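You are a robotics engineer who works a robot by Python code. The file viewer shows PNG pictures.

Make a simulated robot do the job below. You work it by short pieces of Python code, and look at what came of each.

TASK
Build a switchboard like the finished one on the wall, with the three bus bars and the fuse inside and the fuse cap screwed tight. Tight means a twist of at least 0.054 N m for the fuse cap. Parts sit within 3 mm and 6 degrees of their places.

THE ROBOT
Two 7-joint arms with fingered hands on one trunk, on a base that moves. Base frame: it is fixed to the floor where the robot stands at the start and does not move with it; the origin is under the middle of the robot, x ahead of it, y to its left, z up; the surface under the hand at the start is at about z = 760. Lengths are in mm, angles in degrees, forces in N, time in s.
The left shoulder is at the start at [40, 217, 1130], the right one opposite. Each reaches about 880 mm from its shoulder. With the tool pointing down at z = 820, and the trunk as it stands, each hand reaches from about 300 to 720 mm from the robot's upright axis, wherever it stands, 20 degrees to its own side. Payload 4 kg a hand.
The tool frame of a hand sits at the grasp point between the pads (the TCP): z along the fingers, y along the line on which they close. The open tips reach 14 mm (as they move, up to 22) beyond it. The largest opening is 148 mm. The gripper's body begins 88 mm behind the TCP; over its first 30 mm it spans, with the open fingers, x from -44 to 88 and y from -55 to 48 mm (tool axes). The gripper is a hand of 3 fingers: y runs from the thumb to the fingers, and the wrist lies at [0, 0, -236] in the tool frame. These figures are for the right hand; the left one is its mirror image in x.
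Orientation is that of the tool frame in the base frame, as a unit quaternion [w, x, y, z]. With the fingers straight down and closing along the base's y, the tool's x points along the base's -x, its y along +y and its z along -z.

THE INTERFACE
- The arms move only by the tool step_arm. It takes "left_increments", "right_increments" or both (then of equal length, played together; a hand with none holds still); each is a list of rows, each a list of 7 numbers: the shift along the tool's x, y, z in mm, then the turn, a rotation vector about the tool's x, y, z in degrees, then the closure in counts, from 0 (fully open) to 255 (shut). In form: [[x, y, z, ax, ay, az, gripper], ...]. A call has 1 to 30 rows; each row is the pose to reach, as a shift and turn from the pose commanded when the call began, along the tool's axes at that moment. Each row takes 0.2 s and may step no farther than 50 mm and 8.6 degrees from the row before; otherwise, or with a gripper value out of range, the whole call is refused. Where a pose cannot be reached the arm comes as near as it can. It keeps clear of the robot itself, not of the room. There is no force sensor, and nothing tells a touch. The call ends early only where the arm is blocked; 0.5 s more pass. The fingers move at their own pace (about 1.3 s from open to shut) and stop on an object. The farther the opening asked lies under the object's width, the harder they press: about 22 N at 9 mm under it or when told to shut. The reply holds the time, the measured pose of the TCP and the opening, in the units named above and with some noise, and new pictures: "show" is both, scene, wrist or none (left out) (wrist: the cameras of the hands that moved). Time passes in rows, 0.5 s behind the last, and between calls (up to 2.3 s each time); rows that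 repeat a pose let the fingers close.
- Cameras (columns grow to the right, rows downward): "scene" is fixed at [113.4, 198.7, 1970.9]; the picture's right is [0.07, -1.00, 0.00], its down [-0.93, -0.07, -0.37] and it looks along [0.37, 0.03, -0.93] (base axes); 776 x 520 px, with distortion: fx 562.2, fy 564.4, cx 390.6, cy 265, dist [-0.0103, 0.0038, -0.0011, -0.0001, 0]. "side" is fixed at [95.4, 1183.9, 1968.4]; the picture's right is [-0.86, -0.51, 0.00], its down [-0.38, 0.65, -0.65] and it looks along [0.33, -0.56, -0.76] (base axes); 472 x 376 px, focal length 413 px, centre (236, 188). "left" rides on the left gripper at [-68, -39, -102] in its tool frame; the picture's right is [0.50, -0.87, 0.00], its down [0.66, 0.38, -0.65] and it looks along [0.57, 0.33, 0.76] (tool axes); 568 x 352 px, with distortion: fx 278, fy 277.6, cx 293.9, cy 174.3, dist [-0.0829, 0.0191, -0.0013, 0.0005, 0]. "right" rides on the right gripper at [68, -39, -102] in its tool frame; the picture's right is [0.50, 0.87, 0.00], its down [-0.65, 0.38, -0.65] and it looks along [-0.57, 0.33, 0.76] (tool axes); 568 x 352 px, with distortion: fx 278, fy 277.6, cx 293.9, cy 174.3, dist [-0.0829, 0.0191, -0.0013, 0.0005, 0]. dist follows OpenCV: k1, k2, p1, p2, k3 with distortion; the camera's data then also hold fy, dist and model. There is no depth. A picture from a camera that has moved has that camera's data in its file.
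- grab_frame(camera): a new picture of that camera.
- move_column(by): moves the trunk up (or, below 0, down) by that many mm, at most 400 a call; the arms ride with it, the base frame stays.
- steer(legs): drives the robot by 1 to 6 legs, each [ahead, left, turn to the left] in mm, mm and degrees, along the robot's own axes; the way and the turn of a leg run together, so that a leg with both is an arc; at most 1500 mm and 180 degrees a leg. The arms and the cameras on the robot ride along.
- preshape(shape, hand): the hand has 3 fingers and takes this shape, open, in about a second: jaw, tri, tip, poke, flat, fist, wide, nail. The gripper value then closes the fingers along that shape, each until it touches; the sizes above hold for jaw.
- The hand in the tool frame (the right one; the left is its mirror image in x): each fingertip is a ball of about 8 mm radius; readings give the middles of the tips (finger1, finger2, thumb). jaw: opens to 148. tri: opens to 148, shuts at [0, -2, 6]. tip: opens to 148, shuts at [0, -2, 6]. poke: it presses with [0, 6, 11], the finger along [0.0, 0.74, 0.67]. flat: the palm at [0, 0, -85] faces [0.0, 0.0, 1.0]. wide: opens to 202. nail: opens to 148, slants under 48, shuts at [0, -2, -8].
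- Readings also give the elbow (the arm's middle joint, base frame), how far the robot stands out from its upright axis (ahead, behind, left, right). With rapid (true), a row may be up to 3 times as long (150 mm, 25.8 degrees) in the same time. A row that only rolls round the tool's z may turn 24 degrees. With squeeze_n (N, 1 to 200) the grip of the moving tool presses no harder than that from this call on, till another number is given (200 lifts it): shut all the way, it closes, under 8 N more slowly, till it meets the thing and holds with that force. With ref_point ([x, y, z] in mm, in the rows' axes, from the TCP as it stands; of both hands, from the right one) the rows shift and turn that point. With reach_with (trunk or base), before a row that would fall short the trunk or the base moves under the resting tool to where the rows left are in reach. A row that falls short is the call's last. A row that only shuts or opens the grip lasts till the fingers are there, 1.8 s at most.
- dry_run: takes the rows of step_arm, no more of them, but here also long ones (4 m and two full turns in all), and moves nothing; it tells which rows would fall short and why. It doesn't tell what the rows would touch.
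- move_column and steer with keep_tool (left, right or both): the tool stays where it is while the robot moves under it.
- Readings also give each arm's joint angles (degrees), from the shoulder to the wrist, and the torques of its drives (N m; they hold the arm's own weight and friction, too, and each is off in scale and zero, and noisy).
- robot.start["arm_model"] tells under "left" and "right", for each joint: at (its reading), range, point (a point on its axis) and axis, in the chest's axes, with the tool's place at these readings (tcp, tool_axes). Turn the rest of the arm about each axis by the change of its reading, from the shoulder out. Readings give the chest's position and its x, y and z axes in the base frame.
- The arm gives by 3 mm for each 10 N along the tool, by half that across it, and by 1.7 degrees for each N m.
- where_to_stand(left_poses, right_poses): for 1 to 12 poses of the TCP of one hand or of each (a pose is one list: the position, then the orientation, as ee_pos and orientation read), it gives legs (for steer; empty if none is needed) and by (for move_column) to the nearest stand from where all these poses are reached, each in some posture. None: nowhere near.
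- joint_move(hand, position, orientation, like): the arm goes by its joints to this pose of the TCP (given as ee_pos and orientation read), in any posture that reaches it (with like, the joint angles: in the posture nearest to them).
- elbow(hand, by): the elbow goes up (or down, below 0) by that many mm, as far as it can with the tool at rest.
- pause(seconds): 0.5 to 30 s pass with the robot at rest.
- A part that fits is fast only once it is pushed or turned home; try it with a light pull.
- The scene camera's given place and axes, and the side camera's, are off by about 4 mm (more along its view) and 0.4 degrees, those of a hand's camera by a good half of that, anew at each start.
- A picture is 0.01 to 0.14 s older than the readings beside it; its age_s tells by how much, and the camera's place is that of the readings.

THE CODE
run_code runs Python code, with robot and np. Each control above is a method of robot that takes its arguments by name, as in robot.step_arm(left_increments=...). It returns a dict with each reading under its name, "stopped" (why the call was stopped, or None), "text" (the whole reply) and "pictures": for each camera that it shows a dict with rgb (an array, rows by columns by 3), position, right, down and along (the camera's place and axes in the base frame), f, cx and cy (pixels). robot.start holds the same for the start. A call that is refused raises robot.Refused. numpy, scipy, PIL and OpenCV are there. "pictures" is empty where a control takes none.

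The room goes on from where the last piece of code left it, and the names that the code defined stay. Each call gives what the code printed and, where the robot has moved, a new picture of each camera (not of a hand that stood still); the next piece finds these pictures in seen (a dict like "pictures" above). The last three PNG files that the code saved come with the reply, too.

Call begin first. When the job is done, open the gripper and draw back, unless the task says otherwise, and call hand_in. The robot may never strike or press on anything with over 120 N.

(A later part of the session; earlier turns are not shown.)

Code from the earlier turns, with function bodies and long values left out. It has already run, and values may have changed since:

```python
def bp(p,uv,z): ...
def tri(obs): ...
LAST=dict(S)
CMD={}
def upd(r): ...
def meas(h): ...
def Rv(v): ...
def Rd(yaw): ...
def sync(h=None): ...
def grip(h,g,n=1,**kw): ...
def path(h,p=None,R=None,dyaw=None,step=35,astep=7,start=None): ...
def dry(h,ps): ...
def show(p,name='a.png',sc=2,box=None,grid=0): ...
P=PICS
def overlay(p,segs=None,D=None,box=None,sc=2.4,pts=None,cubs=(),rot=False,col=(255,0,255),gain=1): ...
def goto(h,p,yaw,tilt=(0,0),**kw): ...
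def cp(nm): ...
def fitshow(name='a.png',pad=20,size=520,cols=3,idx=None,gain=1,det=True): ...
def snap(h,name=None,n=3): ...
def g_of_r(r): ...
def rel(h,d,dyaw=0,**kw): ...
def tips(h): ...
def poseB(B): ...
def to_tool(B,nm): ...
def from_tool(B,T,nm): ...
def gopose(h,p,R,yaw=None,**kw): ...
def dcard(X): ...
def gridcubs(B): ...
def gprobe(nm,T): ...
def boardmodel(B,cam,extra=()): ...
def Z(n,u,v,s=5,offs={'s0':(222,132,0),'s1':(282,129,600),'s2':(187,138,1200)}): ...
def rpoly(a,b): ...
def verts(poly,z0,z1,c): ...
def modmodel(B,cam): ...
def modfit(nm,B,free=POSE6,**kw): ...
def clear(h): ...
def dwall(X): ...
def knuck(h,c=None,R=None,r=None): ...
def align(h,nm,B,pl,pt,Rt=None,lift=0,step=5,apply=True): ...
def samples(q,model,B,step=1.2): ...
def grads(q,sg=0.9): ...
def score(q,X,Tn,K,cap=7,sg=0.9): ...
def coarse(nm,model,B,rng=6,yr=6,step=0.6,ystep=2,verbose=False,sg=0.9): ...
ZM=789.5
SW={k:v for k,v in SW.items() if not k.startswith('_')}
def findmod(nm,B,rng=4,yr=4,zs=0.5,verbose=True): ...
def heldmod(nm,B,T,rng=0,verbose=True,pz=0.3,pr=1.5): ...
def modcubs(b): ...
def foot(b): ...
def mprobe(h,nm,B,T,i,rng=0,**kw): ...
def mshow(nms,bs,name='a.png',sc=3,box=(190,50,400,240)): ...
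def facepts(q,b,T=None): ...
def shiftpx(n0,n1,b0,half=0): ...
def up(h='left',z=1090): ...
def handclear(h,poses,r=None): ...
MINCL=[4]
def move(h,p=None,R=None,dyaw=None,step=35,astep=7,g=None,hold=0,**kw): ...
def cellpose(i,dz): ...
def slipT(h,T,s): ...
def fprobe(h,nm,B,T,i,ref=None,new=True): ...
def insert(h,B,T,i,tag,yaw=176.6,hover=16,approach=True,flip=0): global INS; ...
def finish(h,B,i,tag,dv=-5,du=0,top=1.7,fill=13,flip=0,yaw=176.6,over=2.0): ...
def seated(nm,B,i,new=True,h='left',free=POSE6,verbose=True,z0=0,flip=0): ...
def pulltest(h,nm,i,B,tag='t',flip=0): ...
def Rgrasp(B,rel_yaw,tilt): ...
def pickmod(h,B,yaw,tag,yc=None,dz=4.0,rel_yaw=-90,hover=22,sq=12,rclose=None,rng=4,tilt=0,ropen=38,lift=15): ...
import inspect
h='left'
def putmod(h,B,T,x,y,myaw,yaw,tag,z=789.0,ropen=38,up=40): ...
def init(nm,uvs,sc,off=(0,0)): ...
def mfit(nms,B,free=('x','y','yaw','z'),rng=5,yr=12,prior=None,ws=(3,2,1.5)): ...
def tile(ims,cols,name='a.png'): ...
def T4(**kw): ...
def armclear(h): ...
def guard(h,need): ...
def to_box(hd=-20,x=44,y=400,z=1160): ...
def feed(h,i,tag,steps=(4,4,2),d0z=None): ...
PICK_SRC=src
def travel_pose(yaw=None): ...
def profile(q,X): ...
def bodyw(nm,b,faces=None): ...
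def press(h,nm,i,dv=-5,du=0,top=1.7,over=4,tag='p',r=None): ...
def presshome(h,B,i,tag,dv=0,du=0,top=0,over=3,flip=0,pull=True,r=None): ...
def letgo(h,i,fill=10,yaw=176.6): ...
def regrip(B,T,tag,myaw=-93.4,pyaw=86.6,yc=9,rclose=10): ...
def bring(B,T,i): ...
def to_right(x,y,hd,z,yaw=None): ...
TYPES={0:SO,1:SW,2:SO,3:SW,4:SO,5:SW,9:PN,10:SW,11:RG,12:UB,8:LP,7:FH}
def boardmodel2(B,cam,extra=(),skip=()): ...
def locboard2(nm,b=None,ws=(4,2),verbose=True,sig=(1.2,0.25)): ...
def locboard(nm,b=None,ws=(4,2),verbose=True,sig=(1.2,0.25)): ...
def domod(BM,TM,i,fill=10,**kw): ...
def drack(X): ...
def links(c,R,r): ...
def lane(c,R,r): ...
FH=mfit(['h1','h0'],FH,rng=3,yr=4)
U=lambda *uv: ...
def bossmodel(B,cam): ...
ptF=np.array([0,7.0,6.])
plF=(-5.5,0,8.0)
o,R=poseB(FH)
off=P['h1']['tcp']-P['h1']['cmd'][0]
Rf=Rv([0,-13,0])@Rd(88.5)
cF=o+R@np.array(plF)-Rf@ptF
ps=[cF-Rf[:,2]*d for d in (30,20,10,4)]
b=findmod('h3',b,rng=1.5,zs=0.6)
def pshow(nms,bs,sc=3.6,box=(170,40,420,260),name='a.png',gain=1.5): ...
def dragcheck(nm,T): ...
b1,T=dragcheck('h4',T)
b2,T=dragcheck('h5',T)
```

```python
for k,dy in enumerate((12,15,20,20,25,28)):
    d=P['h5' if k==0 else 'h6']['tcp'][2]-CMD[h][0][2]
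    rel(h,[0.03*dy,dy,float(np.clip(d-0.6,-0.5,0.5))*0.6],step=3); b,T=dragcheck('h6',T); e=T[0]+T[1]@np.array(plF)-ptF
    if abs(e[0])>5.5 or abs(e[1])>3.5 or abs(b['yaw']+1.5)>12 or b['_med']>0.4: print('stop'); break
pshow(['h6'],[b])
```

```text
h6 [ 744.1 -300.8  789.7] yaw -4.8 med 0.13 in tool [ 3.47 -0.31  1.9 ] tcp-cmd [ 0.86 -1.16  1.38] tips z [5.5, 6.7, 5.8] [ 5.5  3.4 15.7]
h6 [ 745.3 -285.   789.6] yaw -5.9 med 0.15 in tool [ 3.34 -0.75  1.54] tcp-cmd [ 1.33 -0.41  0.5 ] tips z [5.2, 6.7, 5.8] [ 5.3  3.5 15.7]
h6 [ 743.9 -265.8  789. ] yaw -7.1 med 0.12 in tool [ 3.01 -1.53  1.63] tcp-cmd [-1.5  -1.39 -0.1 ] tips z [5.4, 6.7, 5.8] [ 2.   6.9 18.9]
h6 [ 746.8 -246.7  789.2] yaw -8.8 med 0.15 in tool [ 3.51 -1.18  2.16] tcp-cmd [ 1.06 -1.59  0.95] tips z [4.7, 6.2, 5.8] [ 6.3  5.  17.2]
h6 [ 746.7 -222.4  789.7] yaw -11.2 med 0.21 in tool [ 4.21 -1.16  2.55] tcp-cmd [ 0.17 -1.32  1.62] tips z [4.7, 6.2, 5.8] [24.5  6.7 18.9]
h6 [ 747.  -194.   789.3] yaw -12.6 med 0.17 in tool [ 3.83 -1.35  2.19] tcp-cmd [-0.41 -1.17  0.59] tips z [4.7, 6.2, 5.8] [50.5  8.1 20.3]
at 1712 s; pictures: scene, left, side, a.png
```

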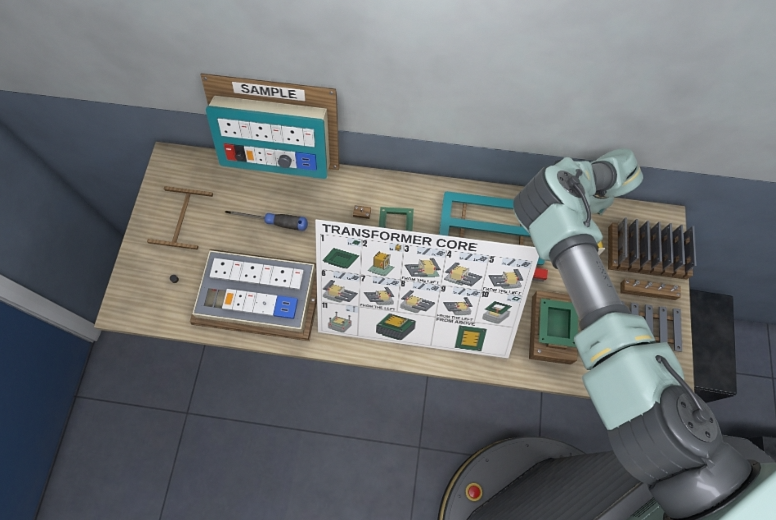

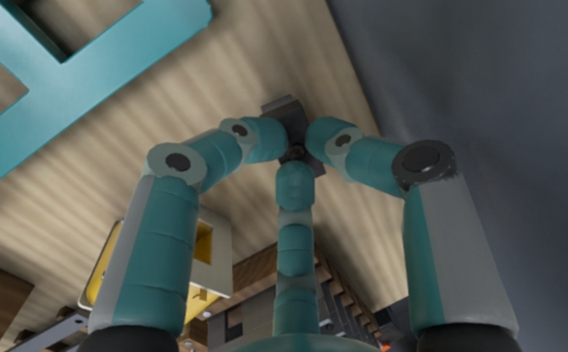

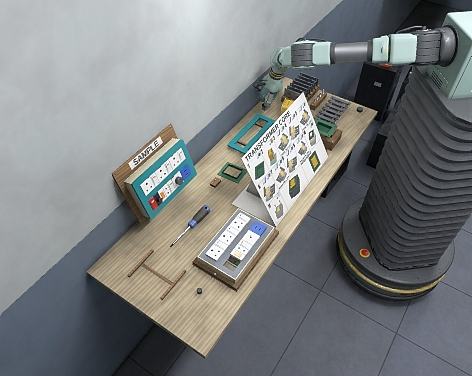

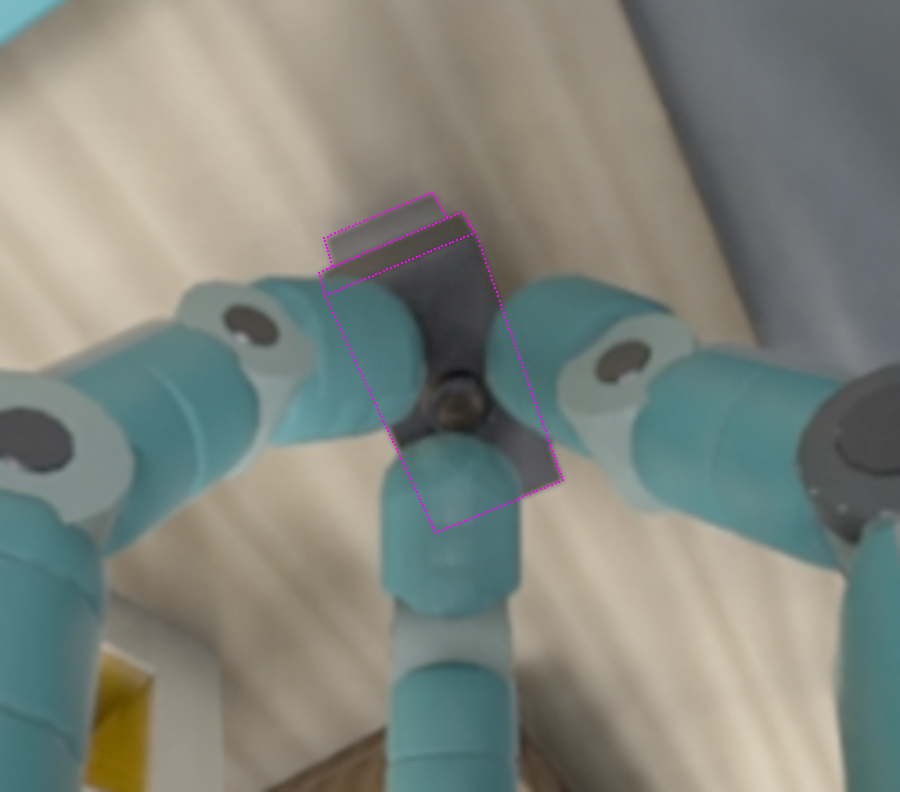

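```python
rel(h,[-0.5,-1.5,3],step=1); rel(h,[-5,0,20],step=6); MINCL[0]=4
gopose(h,[700,-194,900],Rd(88),yaw=88); goto(h,[680,-194,900],-102.6); grip(h,g_of_r(38),2); clear(h)
FH.update(x=b['x'],y=b['y'],yaw=b['yaw']); gopose(h,[728,-191,850],Rgrasp(FH,-90,2),yaw=-102); clear(h)
assert LAST['left_joint angles'][6]>-163
BM,TM=pickmod(h,FH,-102,'fh',yc=9,rclose=10,sq=10,tilt=2)
```

```text
clearance: card 130 (elbow), wall 65 (palm), sample 380 (elbow) q [74.6, 78.5, -97.0, 86.7, -114.6, 80.0, -154.7]
   clearance: card 104 (elbow), wall 19 (palm), sample 394 (elbow) q [67.8, 71.6, -96.7, 69.6, -107.5, 70.4, -161.9]
   clearance: card 80 (elbow), wall 10 (palm), sample 407 (elbow) q [62.9, 66.6, -95.7, 60.3, -103.0, 66.1, -165.6]
fit n [295] med [0.13] x=747.09(0.08) y=-194.92(0.07) yaw=-12.55(0.11) z=789.59(0.17)
   grasp error [-0.62  0.36 -0.06] med 0.15
   clearance: card 67 (elbow), wall 11 (palm), sample 411 (elbow) q [60.1, 64.6, -95.1, 57.2, -101.2, 63.7, -166.3]
  w 30.8 tips [[-26.1, 13.7, 4.6], [27.6, 15.8, 4.6], [0.5, -9.0, 4.4]] r [29.48 31.8   9.01] tcp-cmd [ 0.22  0.43 -1.53]
   in tool: o [0.3  7.65 1.27] rot [-1.29  2.18 88.91]
fit n [170] med [0.12] x=744.79(0.10) y=-192.60(0.07) z=805.61(0.16) yaw=-13.59(0.13) rx=-0.97(0.17) ry=-0.02(0.21)
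   in tool: o [0.41 7.96 1.33] rot [-0.94  1.87 88.9 ]
at 1736 s; pictures: scene, left, side, a.png
```

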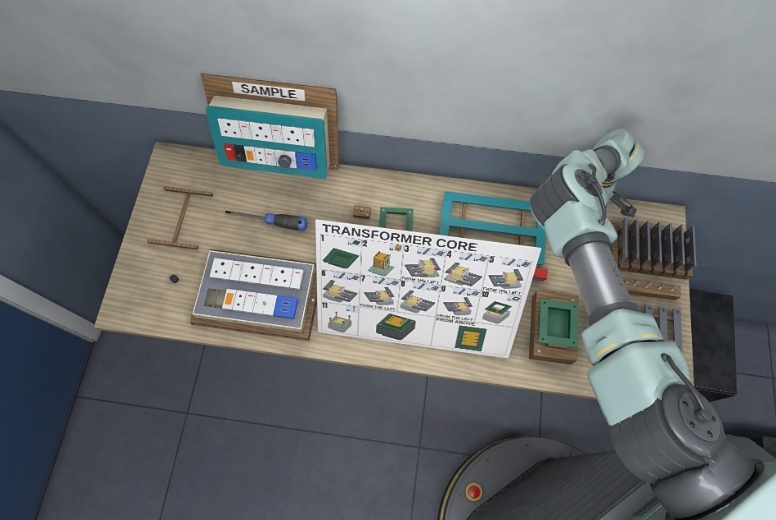

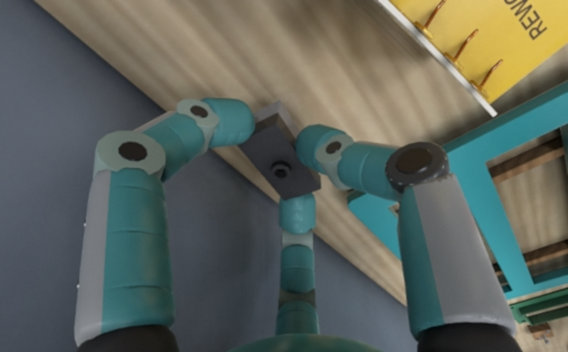

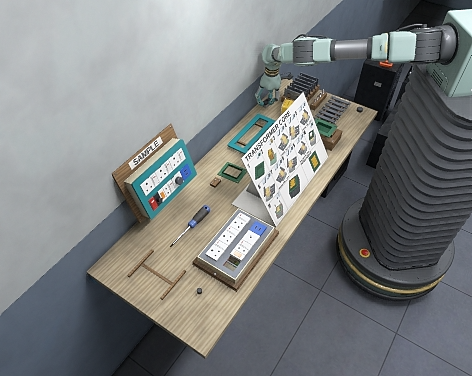

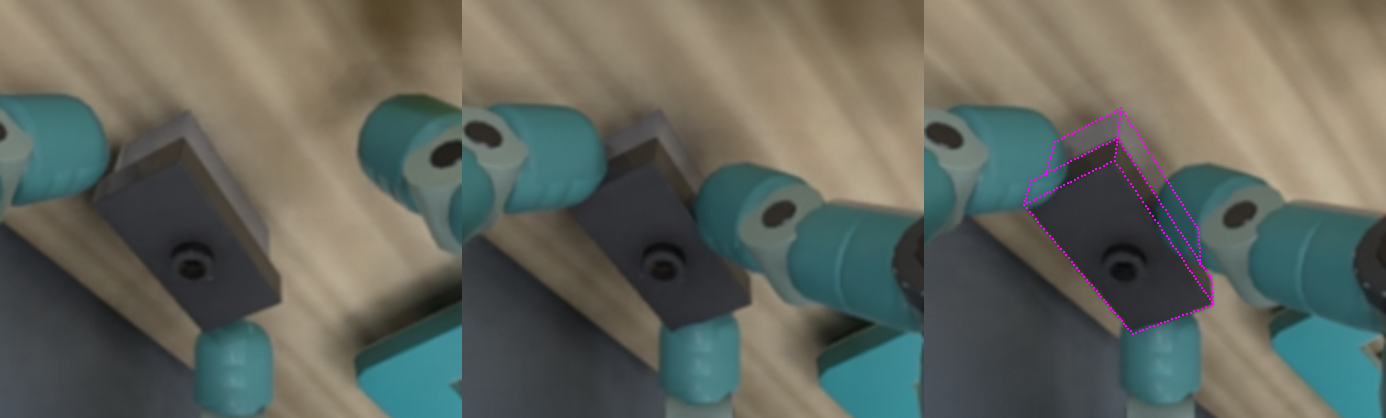

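```python
rel(h,[-3,0,50],step=15); gopose(h,[700,-190,900],Rd(-85),yaw=-85); goto(h,[640,-150,890],-60); clear(h); snap(h,'e0'); guard(h,30)
goto(h,[630,-130,890],-20); clear(h); snap(h,'e1'); goto(h,[630,-190,1000],0); travel_pose(60); to_box(x=-30,y=400)
FH['br']=5.2; FH['bz']=4.0
ok=domod(BM,TM,7,13,r=16,du=-8)
tile([show(P['e0'],None,1.7),show(P['e1'],None,1.7)],2,'c.png')
```

```text
clearance: card 107 (palm), wall 108 (palm), sample 364 (elbow) q [67.7, 86.4, -94.5, 97.8, -116.3, 74.8, -106.6]
   clearance: card 85 (palm), wall 95 (cam), sample 362 (elbow) q [64.5, 89.7, -92.9, 100.5, -116.0, 72.7, -66.3]
   clearance: card 142 (elbow), wall 173 (elbow), sample 437 (elbow) q [78.3, 65.3, -62.1, 121.5, -136.6, 136.4, 26.2]
base [-33.8 393.2 -19.6] edge gap 383.03520000000003
   clearance: card 226 (palm), wall 335 (cam), sample 302 (palm) q [78.3, 65.3, -62.1, 121.4, -136.6, 136.4, 26.1]
[ 455.2  578.5 1100. ] 92.106825163399
   clearance: card 181 (palm), wall 336 (cam), sample 269 (palm) q [77.8, 65.2, -61.9, 121.5, -136.7, 136.1, 26.3]
   clearance: card 201 (palm), wall 342 (palm), sample 248 (palm) q [48.3, 68.4, -42.0, 122.1, -145.7, 131.4, 105.1]
fit n [193] med [0.27] x=453.63(0.10) y=608.85(0.11) z=897.17(0.22) yaw=-93.89(0.15) rx=-0.96(0.19) ry=0.86(0.19)
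   in tool: o [0.58 8.41 2.18] rot [-0.84  1.05 89.46]
  w 30.0 tips [[-27.9, 15.2, 4.9], [28.4, 14.8, 5.5], [0.7, -9.0, 4.0]] r [31.77 32.02  9.03] tcp-cmd [-0.32 -0.25 -0.3 ]
   clearance: card 184 (palm), wall 343 (palm), sample 235 (palm) q [39.4, 66.1, -40.8, 122.1, -148.1, 122.9, 110.4]
fit n [189] med [0.32] x=452.43(0.07) y=596.91(0.07) z=846.51(0.12) yaw=-94.22(0.14) rx=-0.19(0.15) ry=0.70(0.19)
   in tool: o [0.37 8.25 1.89] rot [-1.11  1.73 88.69]
i7a vis-cmd [ 0.16  1.23 -3.29] foot [-0.29  0.98 13.01] yaw -0.7 rx -0.1 ry 0.6 slip px [0. 0.] cc 1.00
   servo: err (box axes) [-0.    1.02  8.51] rot to go [ 0.1  -0.62  0.75]
i7b vis-cmd [-0.27  1.24 -2.5 ] foot [-0.61  0.03  5.25] yaw 0.0 rx -0.1 ry 0.2 slip px [0.17 0.  ] cc 0.95
i7c vis-cmd [ 0.56  1.46 -2.55] foot [0.76 0.01 1.44] yaw 0.0 rx -0.1 ry 0.2 slip px [ 0.09 -0.33] cc 0.89
i7c vis-cmd [ 0.22  2.4  -2.  ] foot [-0.17  1.06  2.05] yaw 0.0 rx -0.0 ry 0.2 slip px [ 0.16 -0.17] cc 0.88
i7c vis-cmd [-0.39  2.43 -2.22] foot [-0.48  0.21  1.39] yaw 0.0 rx -0.1 ry 0.2 slip px [-0.16 -0.08] cc 0.89
i7d0 vis-cmd [-0.25  2.01 -1.98] foot [ 0.14 -0.16 -0.86] yaw 0.0 rx -0.0 ry 0.2 slip px [-0.33  0.33] cc 0.90
i7d1 vis-cmd [ 0.06  2.09 -2.44] foot [ 0.38  0.05 -3.32] yaw 0.0 rx -0.1 ry 0.3 slip px [-0.33  0.42] cc 0.90
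i7d2 vis-cmd [-0.01  1.78 -2.47] foot [ 0.14 -0.2  -7.36] yaw 0.1 rx 0.0 ry 0.3 slip px [-0.42  0.5 ] cc 0.83
i7d3 vis-cmd [ 0.35  1.91 -2.38] foot [  0.8   -0.05 -11.26] yaw 0.1 rx -0.1 ry 0.3 slip px [-1.17  0.75] cc 0.70
i7d4 vis-cmd [ 0.38  1.95 -1.87] foot [ -0.04   0.   -12.76] yaw 0.1 rx -0.1 ry 0.3 slip px [-0.5   0.42] cc 0.83
True
i7e cell 7 offset [-0.12 -0.23  0.95] yaw 0.3 rx -0.4 ry 2.8 med 0.19 n 167
   press: hover 3.38 pressed at -0.47 (asked -4.0) tips [[-13.1, 7.5, 5.8], [13.3, 7.6, 5.4], [-0.5, -15.9, 5.8]]
i7f cell 7 offset [-0.07 -0.1   1.28] yaw 0.3 rx -0.7 ry 3.1 med 0.21 n 165
   pull: module moved against the grid by [ 0.07  0.12 -0.07]  box rose by -0.2
[[-28.3, 14.4, 4.7], [29.2, 15.6, 6.5], [0.1, -25.5, 3.7]]
at 1812 s; pictures: scene, right, left, side, a.png, b.png, c.png
```

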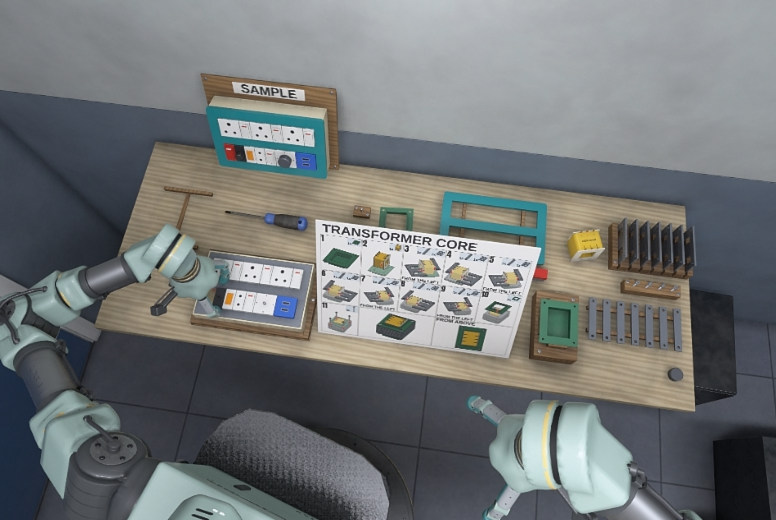

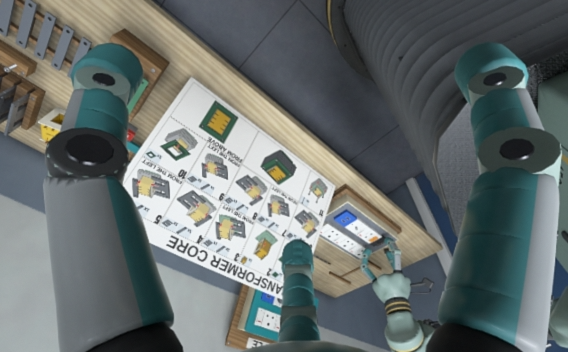

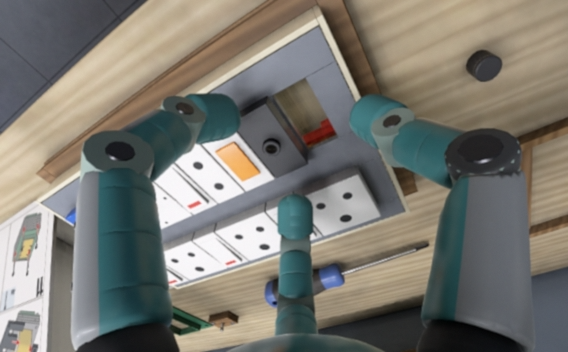

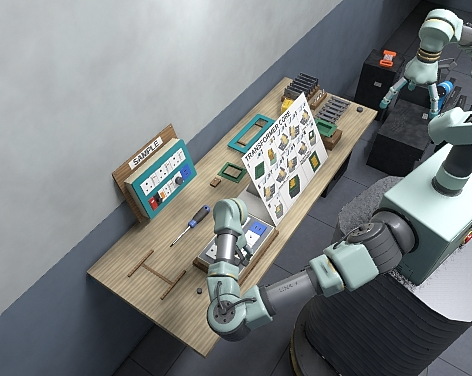

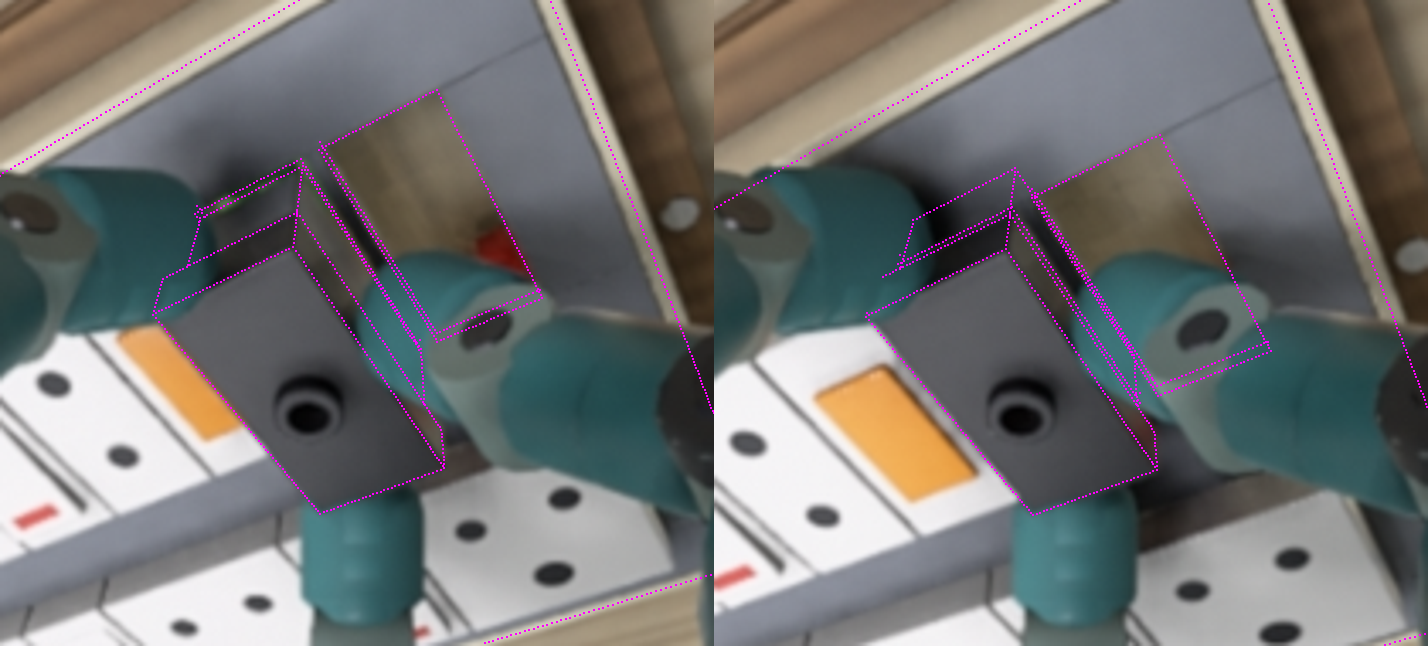

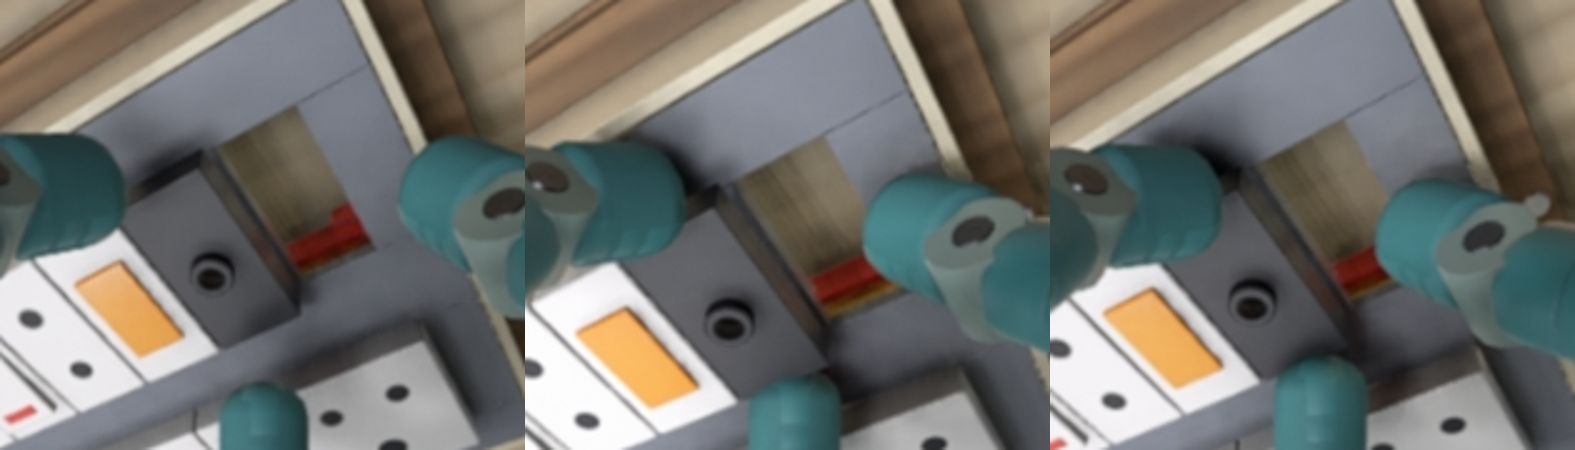

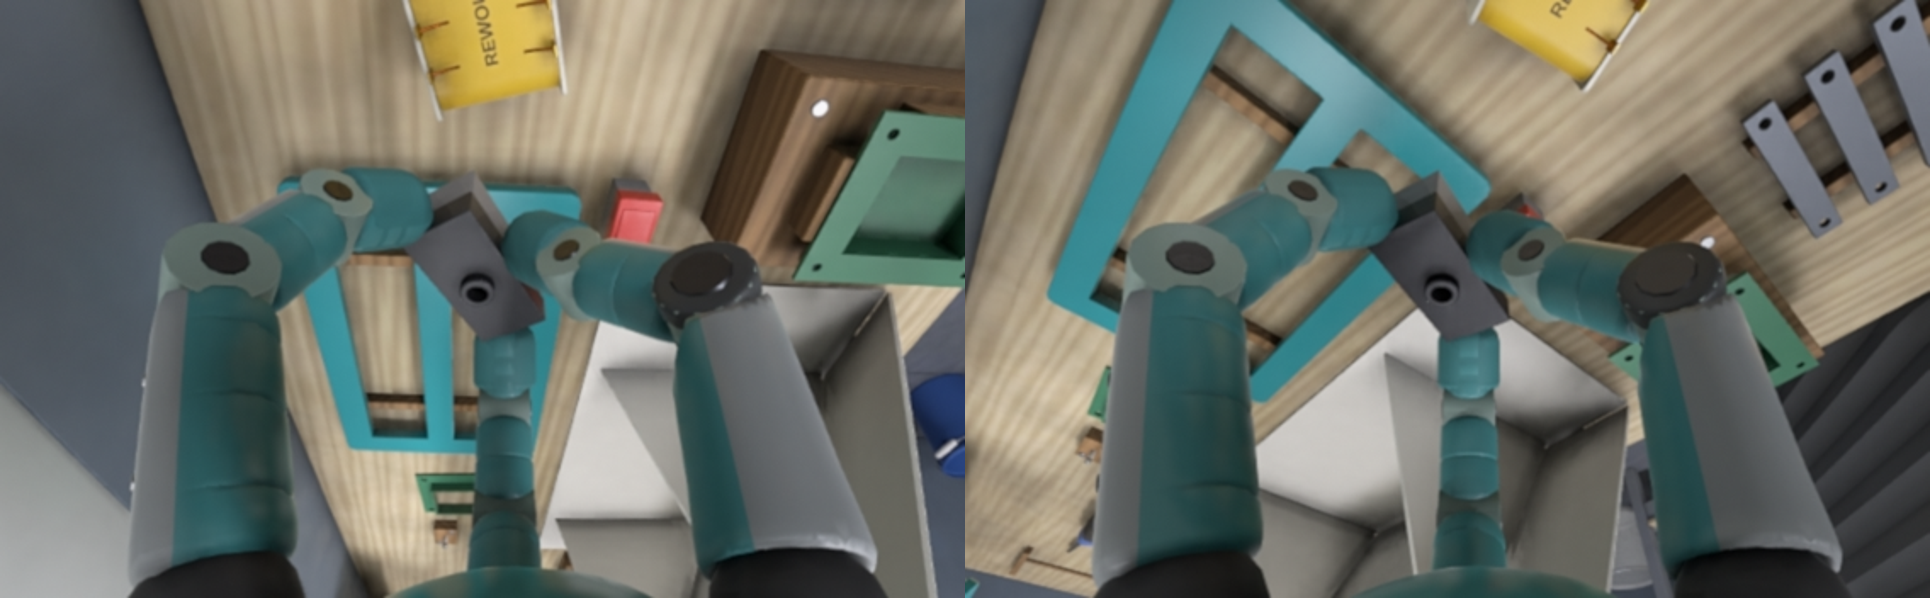

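```python
c=init('r6',np.array([(1535,597),(1590,600),(1568,720),(1505,718)])-(840,0)+np.array((190,0))*3.5,3.5); print(c[:2])
RS=mfit(['r6','e0'],dict(SW,type='red',x=c[0][0],y=c[0][1],yaw=-3,fcol=(0.8,-0.4,-0.4)),rng=6); fitshow('b.png',size=400)
TYPES[6]=RS
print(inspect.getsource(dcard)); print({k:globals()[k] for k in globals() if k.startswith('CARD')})
e0=cp('e0'); r6=cp('r6'); r0=cp('r0'); e1=cp('e1')
print('cover corner',tri([(e0,np.array((581,190))/1.7),(r0,np.array((455,160))/2.5),(e1,(np.array((1490,190))-(965,0))/1.7)]))
print('card base corner',bp(e1,(np.array((1424,312))-(965,0))/1.7,763),bp(r6,(np.array((1607,940))-(965,598))/1.7,763))
print('block corners',bp(e0,np.array((702,218))/1.7,762),bp(e0,np.array((762,52))/1.7,762))
```

```text
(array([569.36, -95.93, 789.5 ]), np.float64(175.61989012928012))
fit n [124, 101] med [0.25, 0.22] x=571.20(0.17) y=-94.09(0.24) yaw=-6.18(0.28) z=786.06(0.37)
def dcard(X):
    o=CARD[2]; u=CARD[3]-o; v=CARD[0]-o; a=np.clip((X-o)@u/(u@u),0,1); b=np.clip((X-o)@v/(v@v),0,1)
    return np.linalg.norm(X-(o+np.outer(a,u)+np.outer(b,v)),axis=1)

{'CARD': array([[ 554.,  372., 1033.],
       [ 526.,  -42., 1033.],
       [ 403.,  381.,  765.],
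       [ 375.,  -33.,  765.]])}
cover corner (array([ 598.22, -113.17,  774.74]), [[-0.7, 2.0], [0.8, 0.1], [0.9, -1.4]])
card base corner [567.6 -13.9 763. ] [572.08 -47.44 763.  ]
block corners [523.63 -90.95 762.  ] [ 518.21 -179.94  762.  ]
at 1812 s; pictures: b.png
```

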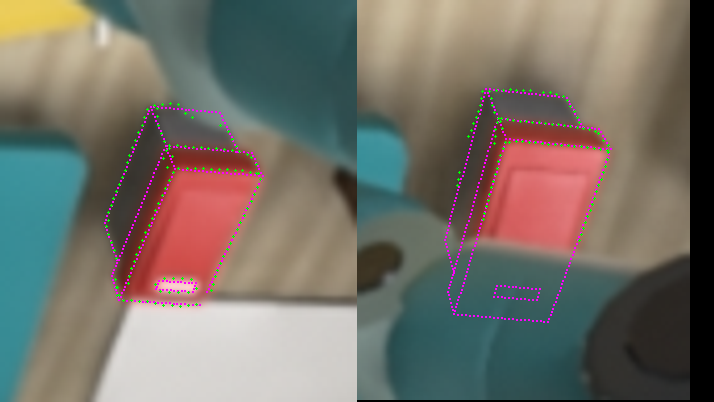

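```python
RS.update(x=569.5,y=-95.5,yaw=-5,z=ZM)
to_right(-5,-240,-52,1290,yaw=30)
Rr=Rgrasp(RS,0,8); grip(h,g_of_r(26),1)
goto(h,[600,-170,1020],-5); clear(h); print(LAST['left_elbow'])
upd(robot.elbow(hand='left',by=120)); print(LAST['left_elbow']); clear(h)
gopose(h,[580,-130,930],Rr,yaw=-5); clear(h); print(LAST['left_elbow'],armclear(h)); guard(h,40)
gopose(h,[572,-112,870],Rr,yaw=-5); clear(h); print(LAST['left_elbow'],armclear(h))
snap(h,'q0'); RS=findmod('q0',RS,rng=5,zs=1); fitshow()
```

```text
base [  -9.  -236.3  -52.5] edge gap 310.39320000000004
   clearance: card 169 (elbow), wall 174 (elbow), sample 450 (elbow) q [81.2, 68.1, -68.6, 125.2, -131.3, 128.5, -28.9]
[ 490.2 -335.4 1106.2] -2.2915279663513095
   clearance: card 113 (palm), wall 111 (cam), sample 383 (elbow) q [64.9, 94.2, -74.0, 113.3, -121.3, 97.1, -52.8]
[487.8, 86.5, 1300.9]
[488.8, 30.7, 1424.3]
   clearance: card 113 (palm), wall 110 (cam), sample 482 (elbow) q [-10.7, 113.9, -21.8, 113.4, -93.9, 60.2, -42.2]
   clearance: card 63 (palm), wall 130 (cam), sample 446 (elbow) q [-29.3, 107.9, -15.1, 113.7, -111.1, 58.4, -29.0]
[511.9, 17.2, 1372.2] 95.05943420973901
   clearance: card 52 (palm), wall 138 (cam), sample 408 (elbow) q [-47.5, 100.9, -2.2, 109.6, -119.4, 56.0, -25.9]
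[519.7, 29.9, 1317.9] 54.63249384657189
fit n [262] med [0.26] x=572.17(0.12) y=-96.52(0.12) yaw=-5.76(0.16) z=787.27(0.31)
at 1835 s; pictures: scene, right, left, side, a.png
```

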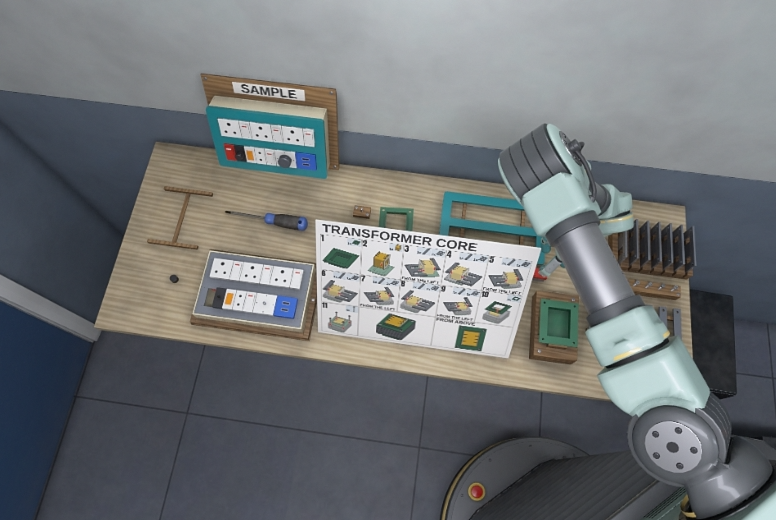

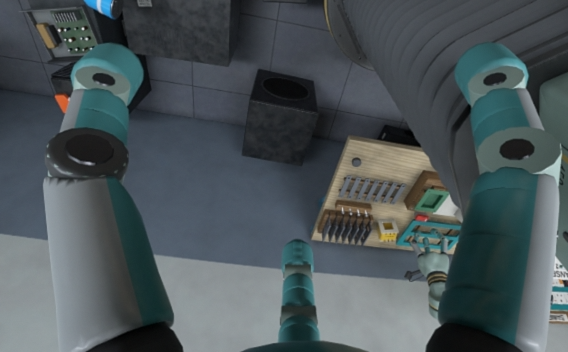

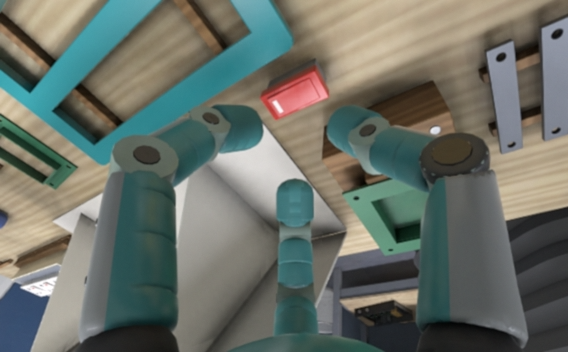

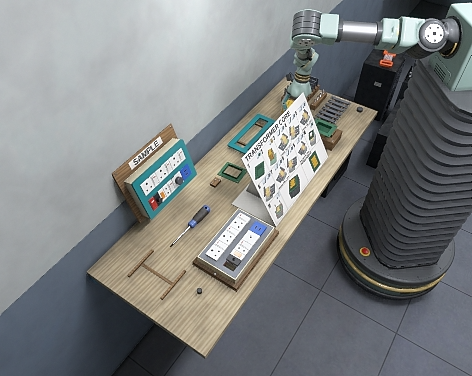

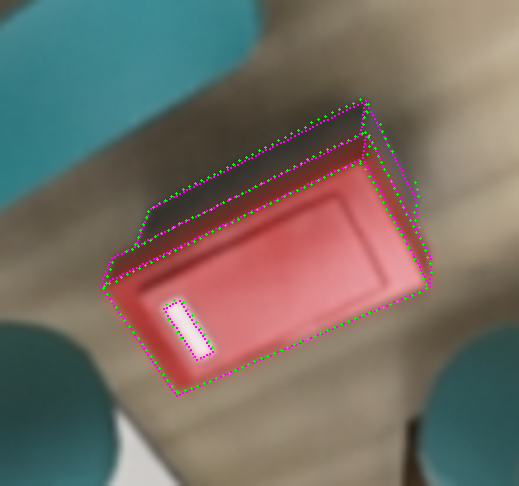

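```python
b=findmod('q0',dict(RS,fcol='e'),rng=3,zs=1); RS=dict(b); TYPES[6]=RS
upd(robot.elbow(hand='left',by=25)); print(LAST['left_elbow']); clear(h)
gopose(h,[571,-109,835],Rgrasp(RS,0,8),yaw=-5,step=15); clear(h); print(armclear(h)); guard(h,35)
exec(PICK_SRC.replace('guard(h,hover+8)','guard(h,22)'))
BM,TM=pickmod(h,RS,-5,'rs',yc=11.5,rel_yaw=0,rclose=14,ropen=26,sq=10,tilt=8,dz=4.5); exec(PICK_SRC)
```

```text
fit n [261] med [0.3] x=572.21(0.12) y=-96.50(0.12) yaw=-5.04(0.17) z=786.81(0.32)
[530.1, -0.1, 1344.5]
   clearance: card 50 (palm), wall 141 (cam), sample 438 (elbow) q [-50.4, 108.1, -6.9, 109.5, -114.4, 45.2, -19.5]
   clearance: card 52 (wrist), wall 141 (cam), sample 429 (elbow) q [-64.8, 107.9, 3.3, 105.9, -116.7, 41.7, -15.8]
52.017123954137304
   clearance: card 52 (wrist), wall 141 (cam), sample 437 (elbow) q [-65.9, 109.8, 1.8, 105.4, -115.7, 38.3, -13.6]
fit n [251] med [0.25] x=572.49(0.10) y=-96.19(0.11) yaw=-5.82(0.15) z=788.33(0.24)
Traceback (most recent call last):
  File "code167", line 5, in <module>
    BM,TM=pickmod(h,RS,-5,'rs',yc=11.5,rel_yaw=0,rclose=14,ropen=26,sq=10,tilt=8,dz=4.5); exec(PICK_SRC)
          ~~~~~~~^^^^^^^^^^^^^^^^^^^^^^^^^^^^^^^^^^^^^^^^^^^^^^^^^^^^^^^^^^^^^^^^^^^^^^^
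RuntimeError: check: [ 1.65  2.91 19.99]
at 1838 s; pictures: scene, left, side, a.png
```

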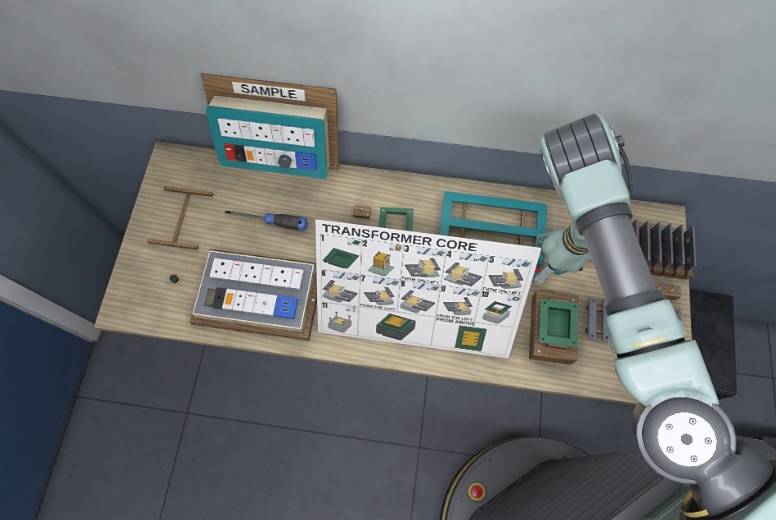

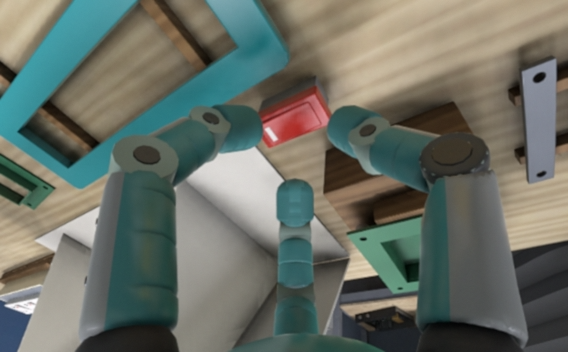

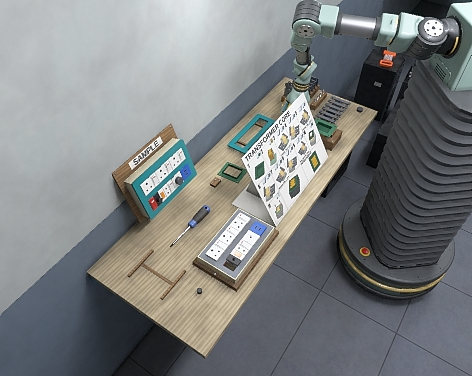

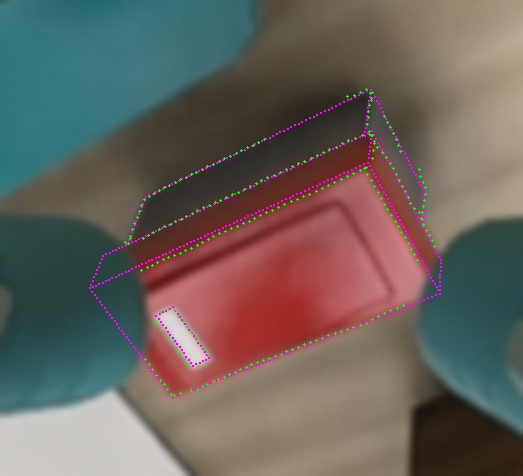

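```python
exec(PICK_SRC)
print(LAST['text'][:900]); print([(j['range']) for j in robot.start['arm_model']['left']['joints']] if 'joints' in robot.start['arm_model']['left'] else robot.start['arm_model']['left'])
print(CMD[h][0],meas(h)[0],LAST['chest position'])
```

```text
time: 1838.4
left_ee_pos: [573.1, -105.6, 828.2]
left_orientation: [0.002, 0.045, 0.997, 0.068]
left_grip_width: 35.5
left_shape: jaw
left_fingertips: [[-22.0, 13.4, 5.2], [23.2, 13.3, 6.9], [-0.1, -25.6, 6.1]]
left_joint angles: [-65.9, 109.8, 1.8, 105.4, -115.6, 38.2, -13.6]
left_joint torques: [6.24, 8.75, 2.69, -0.81, 0.2, 0.36, 0.02]
left_elbow: [539.9, -24.9, 1317.4]
right_ee_pos: [-41.0, -636.2, 1318.5]
right_orientation: [0.001, 0.195, 0.981, 0.001]
right_grip_width: 147.8
right_shape: jaw
right_fingertips: [[71.1, 41.5, 6.2], [-70.6, 41.2, 6.5], [-0.2, -81.3, 6.0]]
right_joint angles: [126.1, 57.8, -77.2, 122.9, -107.5, 147.7, 76.4]
right_joint torques: [10.13, -5.63, 2.77, -4.12, -0.04, -0.02, 0.23]
right_elbow: [-279.3, -713.2, 1429.1]
trunk travel left (down, up): [-464.0, 42.0]
robot x, y, heading: [-6.0, -231.4, -52.3]
stands out: [368.0, 276.0, 632.0, 578.0]
chest position
{'at': [97.76, 58.11, -76.37, 128.34, -120.67, 129.35, -64.02], 'range': [[-66.0, 170.0], [-23.0, 147.0], [-147.0, 147.0], [2.0, 144.0], [-164.0, 164.0], [-164.0, 164.0], [-172.0, 172.0]], 'point': [[35.3, 145.7, 1.1], [35.3, 215.8, 1.1], [92.6, 308.9, 9.2], [249.9, 510.5, 38.6], [302.7, 438.3, 67.0], [357.6, 262.7, 109.9], [358.0, 262.8, 54.9]], 'axis': [[0.0, -1.0, -0.0006], [-0.1391, -0.0006, 0.9903], [-0.5231, -0.8491, -0.074], [0.3334, -0.1239, -0.9346], [-0.2907, 0.9295, -0.2269], [0.3753, 0.7783, 0.5033], [-0.0073, -0.0006, 1.0]], 'slides': [False, False, False, False, False, False, False], 'tcp': [359.3, 262.9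, -125.8], 'tool_axes': [[-1.0, -0.0005, -0.0073], [-0.0005, 1.0, 0.0006], [0.0073, 0.0006, -1.0]]}
[ 571.14 -108.67  808.65] [ 573.1 -105.6  828.2] [-4.5, -236.1, 1293.5]
at 1838 s; pictures: none, as the robot has not moved
```

```python
r=rel(h,[0,0,25],step=12); print(meas(h)[0],CMD[h][0],r['text'][-300:]); sync(h); clear(h)
upd(robot.move_column(by=-70,keep_tool='left')); sync(); clear(h); print(LAST['left_elbow'],CMD[h][0],armclear(h))
print(dry(h,path(h,[572,-107,791],Rgrasp(RS,0,8),step=20))[:300])
```

```text
[ 572.2 -105.   852.6] [ 571.14 -108.67  833.65] urn about the tool's z of: [200.0, -200.0]
trunk travel left (down, up): [-464.0, 42.0]
robot x, y, heading: [-6.0, -231.4, -52.3]
stands out: [368.0, 276.0, 634.0, 578.0]
chest position: [-4.7, -236.1, 1293.5]
chest axes: [[0.6092, -0.793, -0.0029], [0.793, 0.6092, -0.0007], [0.0023, -0.0019, 1.0]]
   clearance: card 47 (wrist), wall 142 (cam), sample 441 (elbow) q [-55.2, 109.3, -5.6, 108.6, -114.8, 41.2, -16.2]
   clearance: card 48 (wrist), wall 141 (cam), sample 446 (elbow) q [-32.6, 115.6, -23.9, 115.4, -106.0, 41.8, -21.9]
[516.9, -11.2, 1333.9] [ 572.6 -105.8  853.2] 48.1289045195074
every row is in reach
left fingertips at the last pose, as now bent (base frame): [[595.0, -95.0, 788.0], [550.0, -92.0, 788.0], [569.0, -132.0, 782.0]]
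at 1841 s; pictures: scene, right, left, side
```

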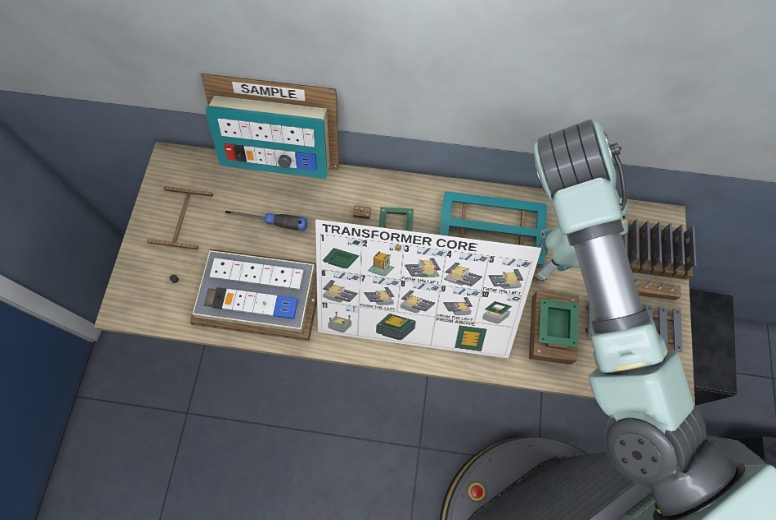

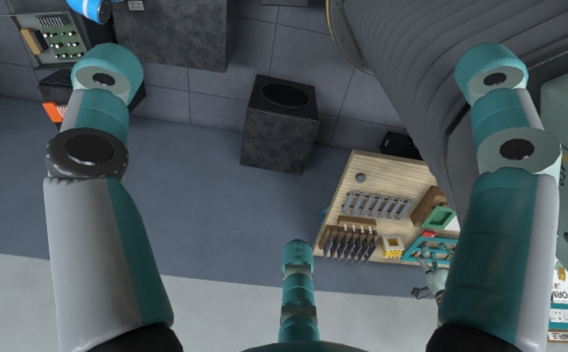

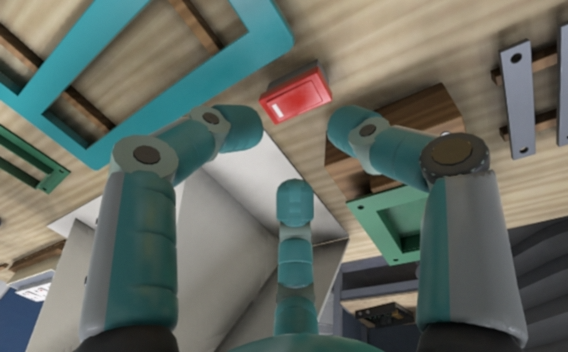

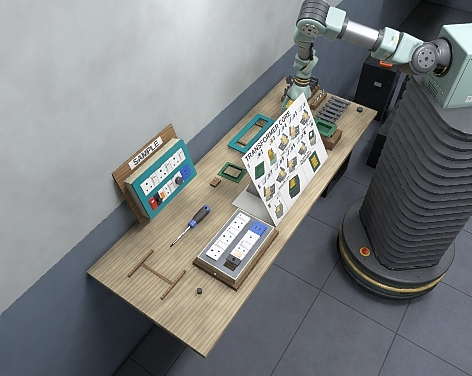

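```python
RS.update(x=572,y=-96.2,yaw=-5.7,z=ZM)
gopose(h,[571,-108,830],Rgrasp(RS,0,8),yaw=-5,step=12); clear(h); guard(h,30)
exec(PICK_SRC.replace('guard(h,hover+8)','guard(h,22)'))
try: BM,TM=pickmod(h,RS,-5,'rs',yc=11.5,rel_yaw=0,rclose=14,ropen=26,sq=10,tilt=8,dz=4.5)
finally: exec(PICK_SRC)
```

```text
clearance: card 53 (wrist), wall 143 (cam), sample 431 (elbow) q [-39.2, 112.8, -18.2, 114.1, -111.0, 42.8, -18.7]
   clearance: card 54 (fore), wall 146 (cam), sample 420 (elbow) q [-45.2, 110.7, -12.9, 112.2, -113.6, 43.3, -17.5]
fit n [239] med [0.35] x=572.23(0.11) y=-96.32(0.11) yaw=-5.98(0.16) z=788.79(0.21)
   grasp error [ 0.37 -0.57 -0.07] med 0.32
   clearance: card 44 (fore), wall 143 (cam), sample 411 (elbow) q [-53.6, 109.3, -6.2, 109.4, -115.2, 42.6, -17.1]
  w 25.3 tips [[-16.4, 9.6, 4.7], [17.2, 9.1, 5.1], [-0.4, -17.1, 4.9]] r [19.   19.46 17.1 ] tcp-cmd [-1.27 -0.17  0.39]
   in tool: o [ 1.13 12.05  0.84] rot [-8.29 -1.52 -0.08]
fit n [175] med [0.15] x=574.07(0.10) y=-96.93(0.10) z=804.11(0.15) yaw=-6.91(0.22) rx=-0.89(0.16) ry=-1.96(0.17)
   in tool: o [ 0.48 12.05  0.65] rot [-8.94 -2.01 -0.67]
at 1851 s; pictures: scene, left, side, a.png
```

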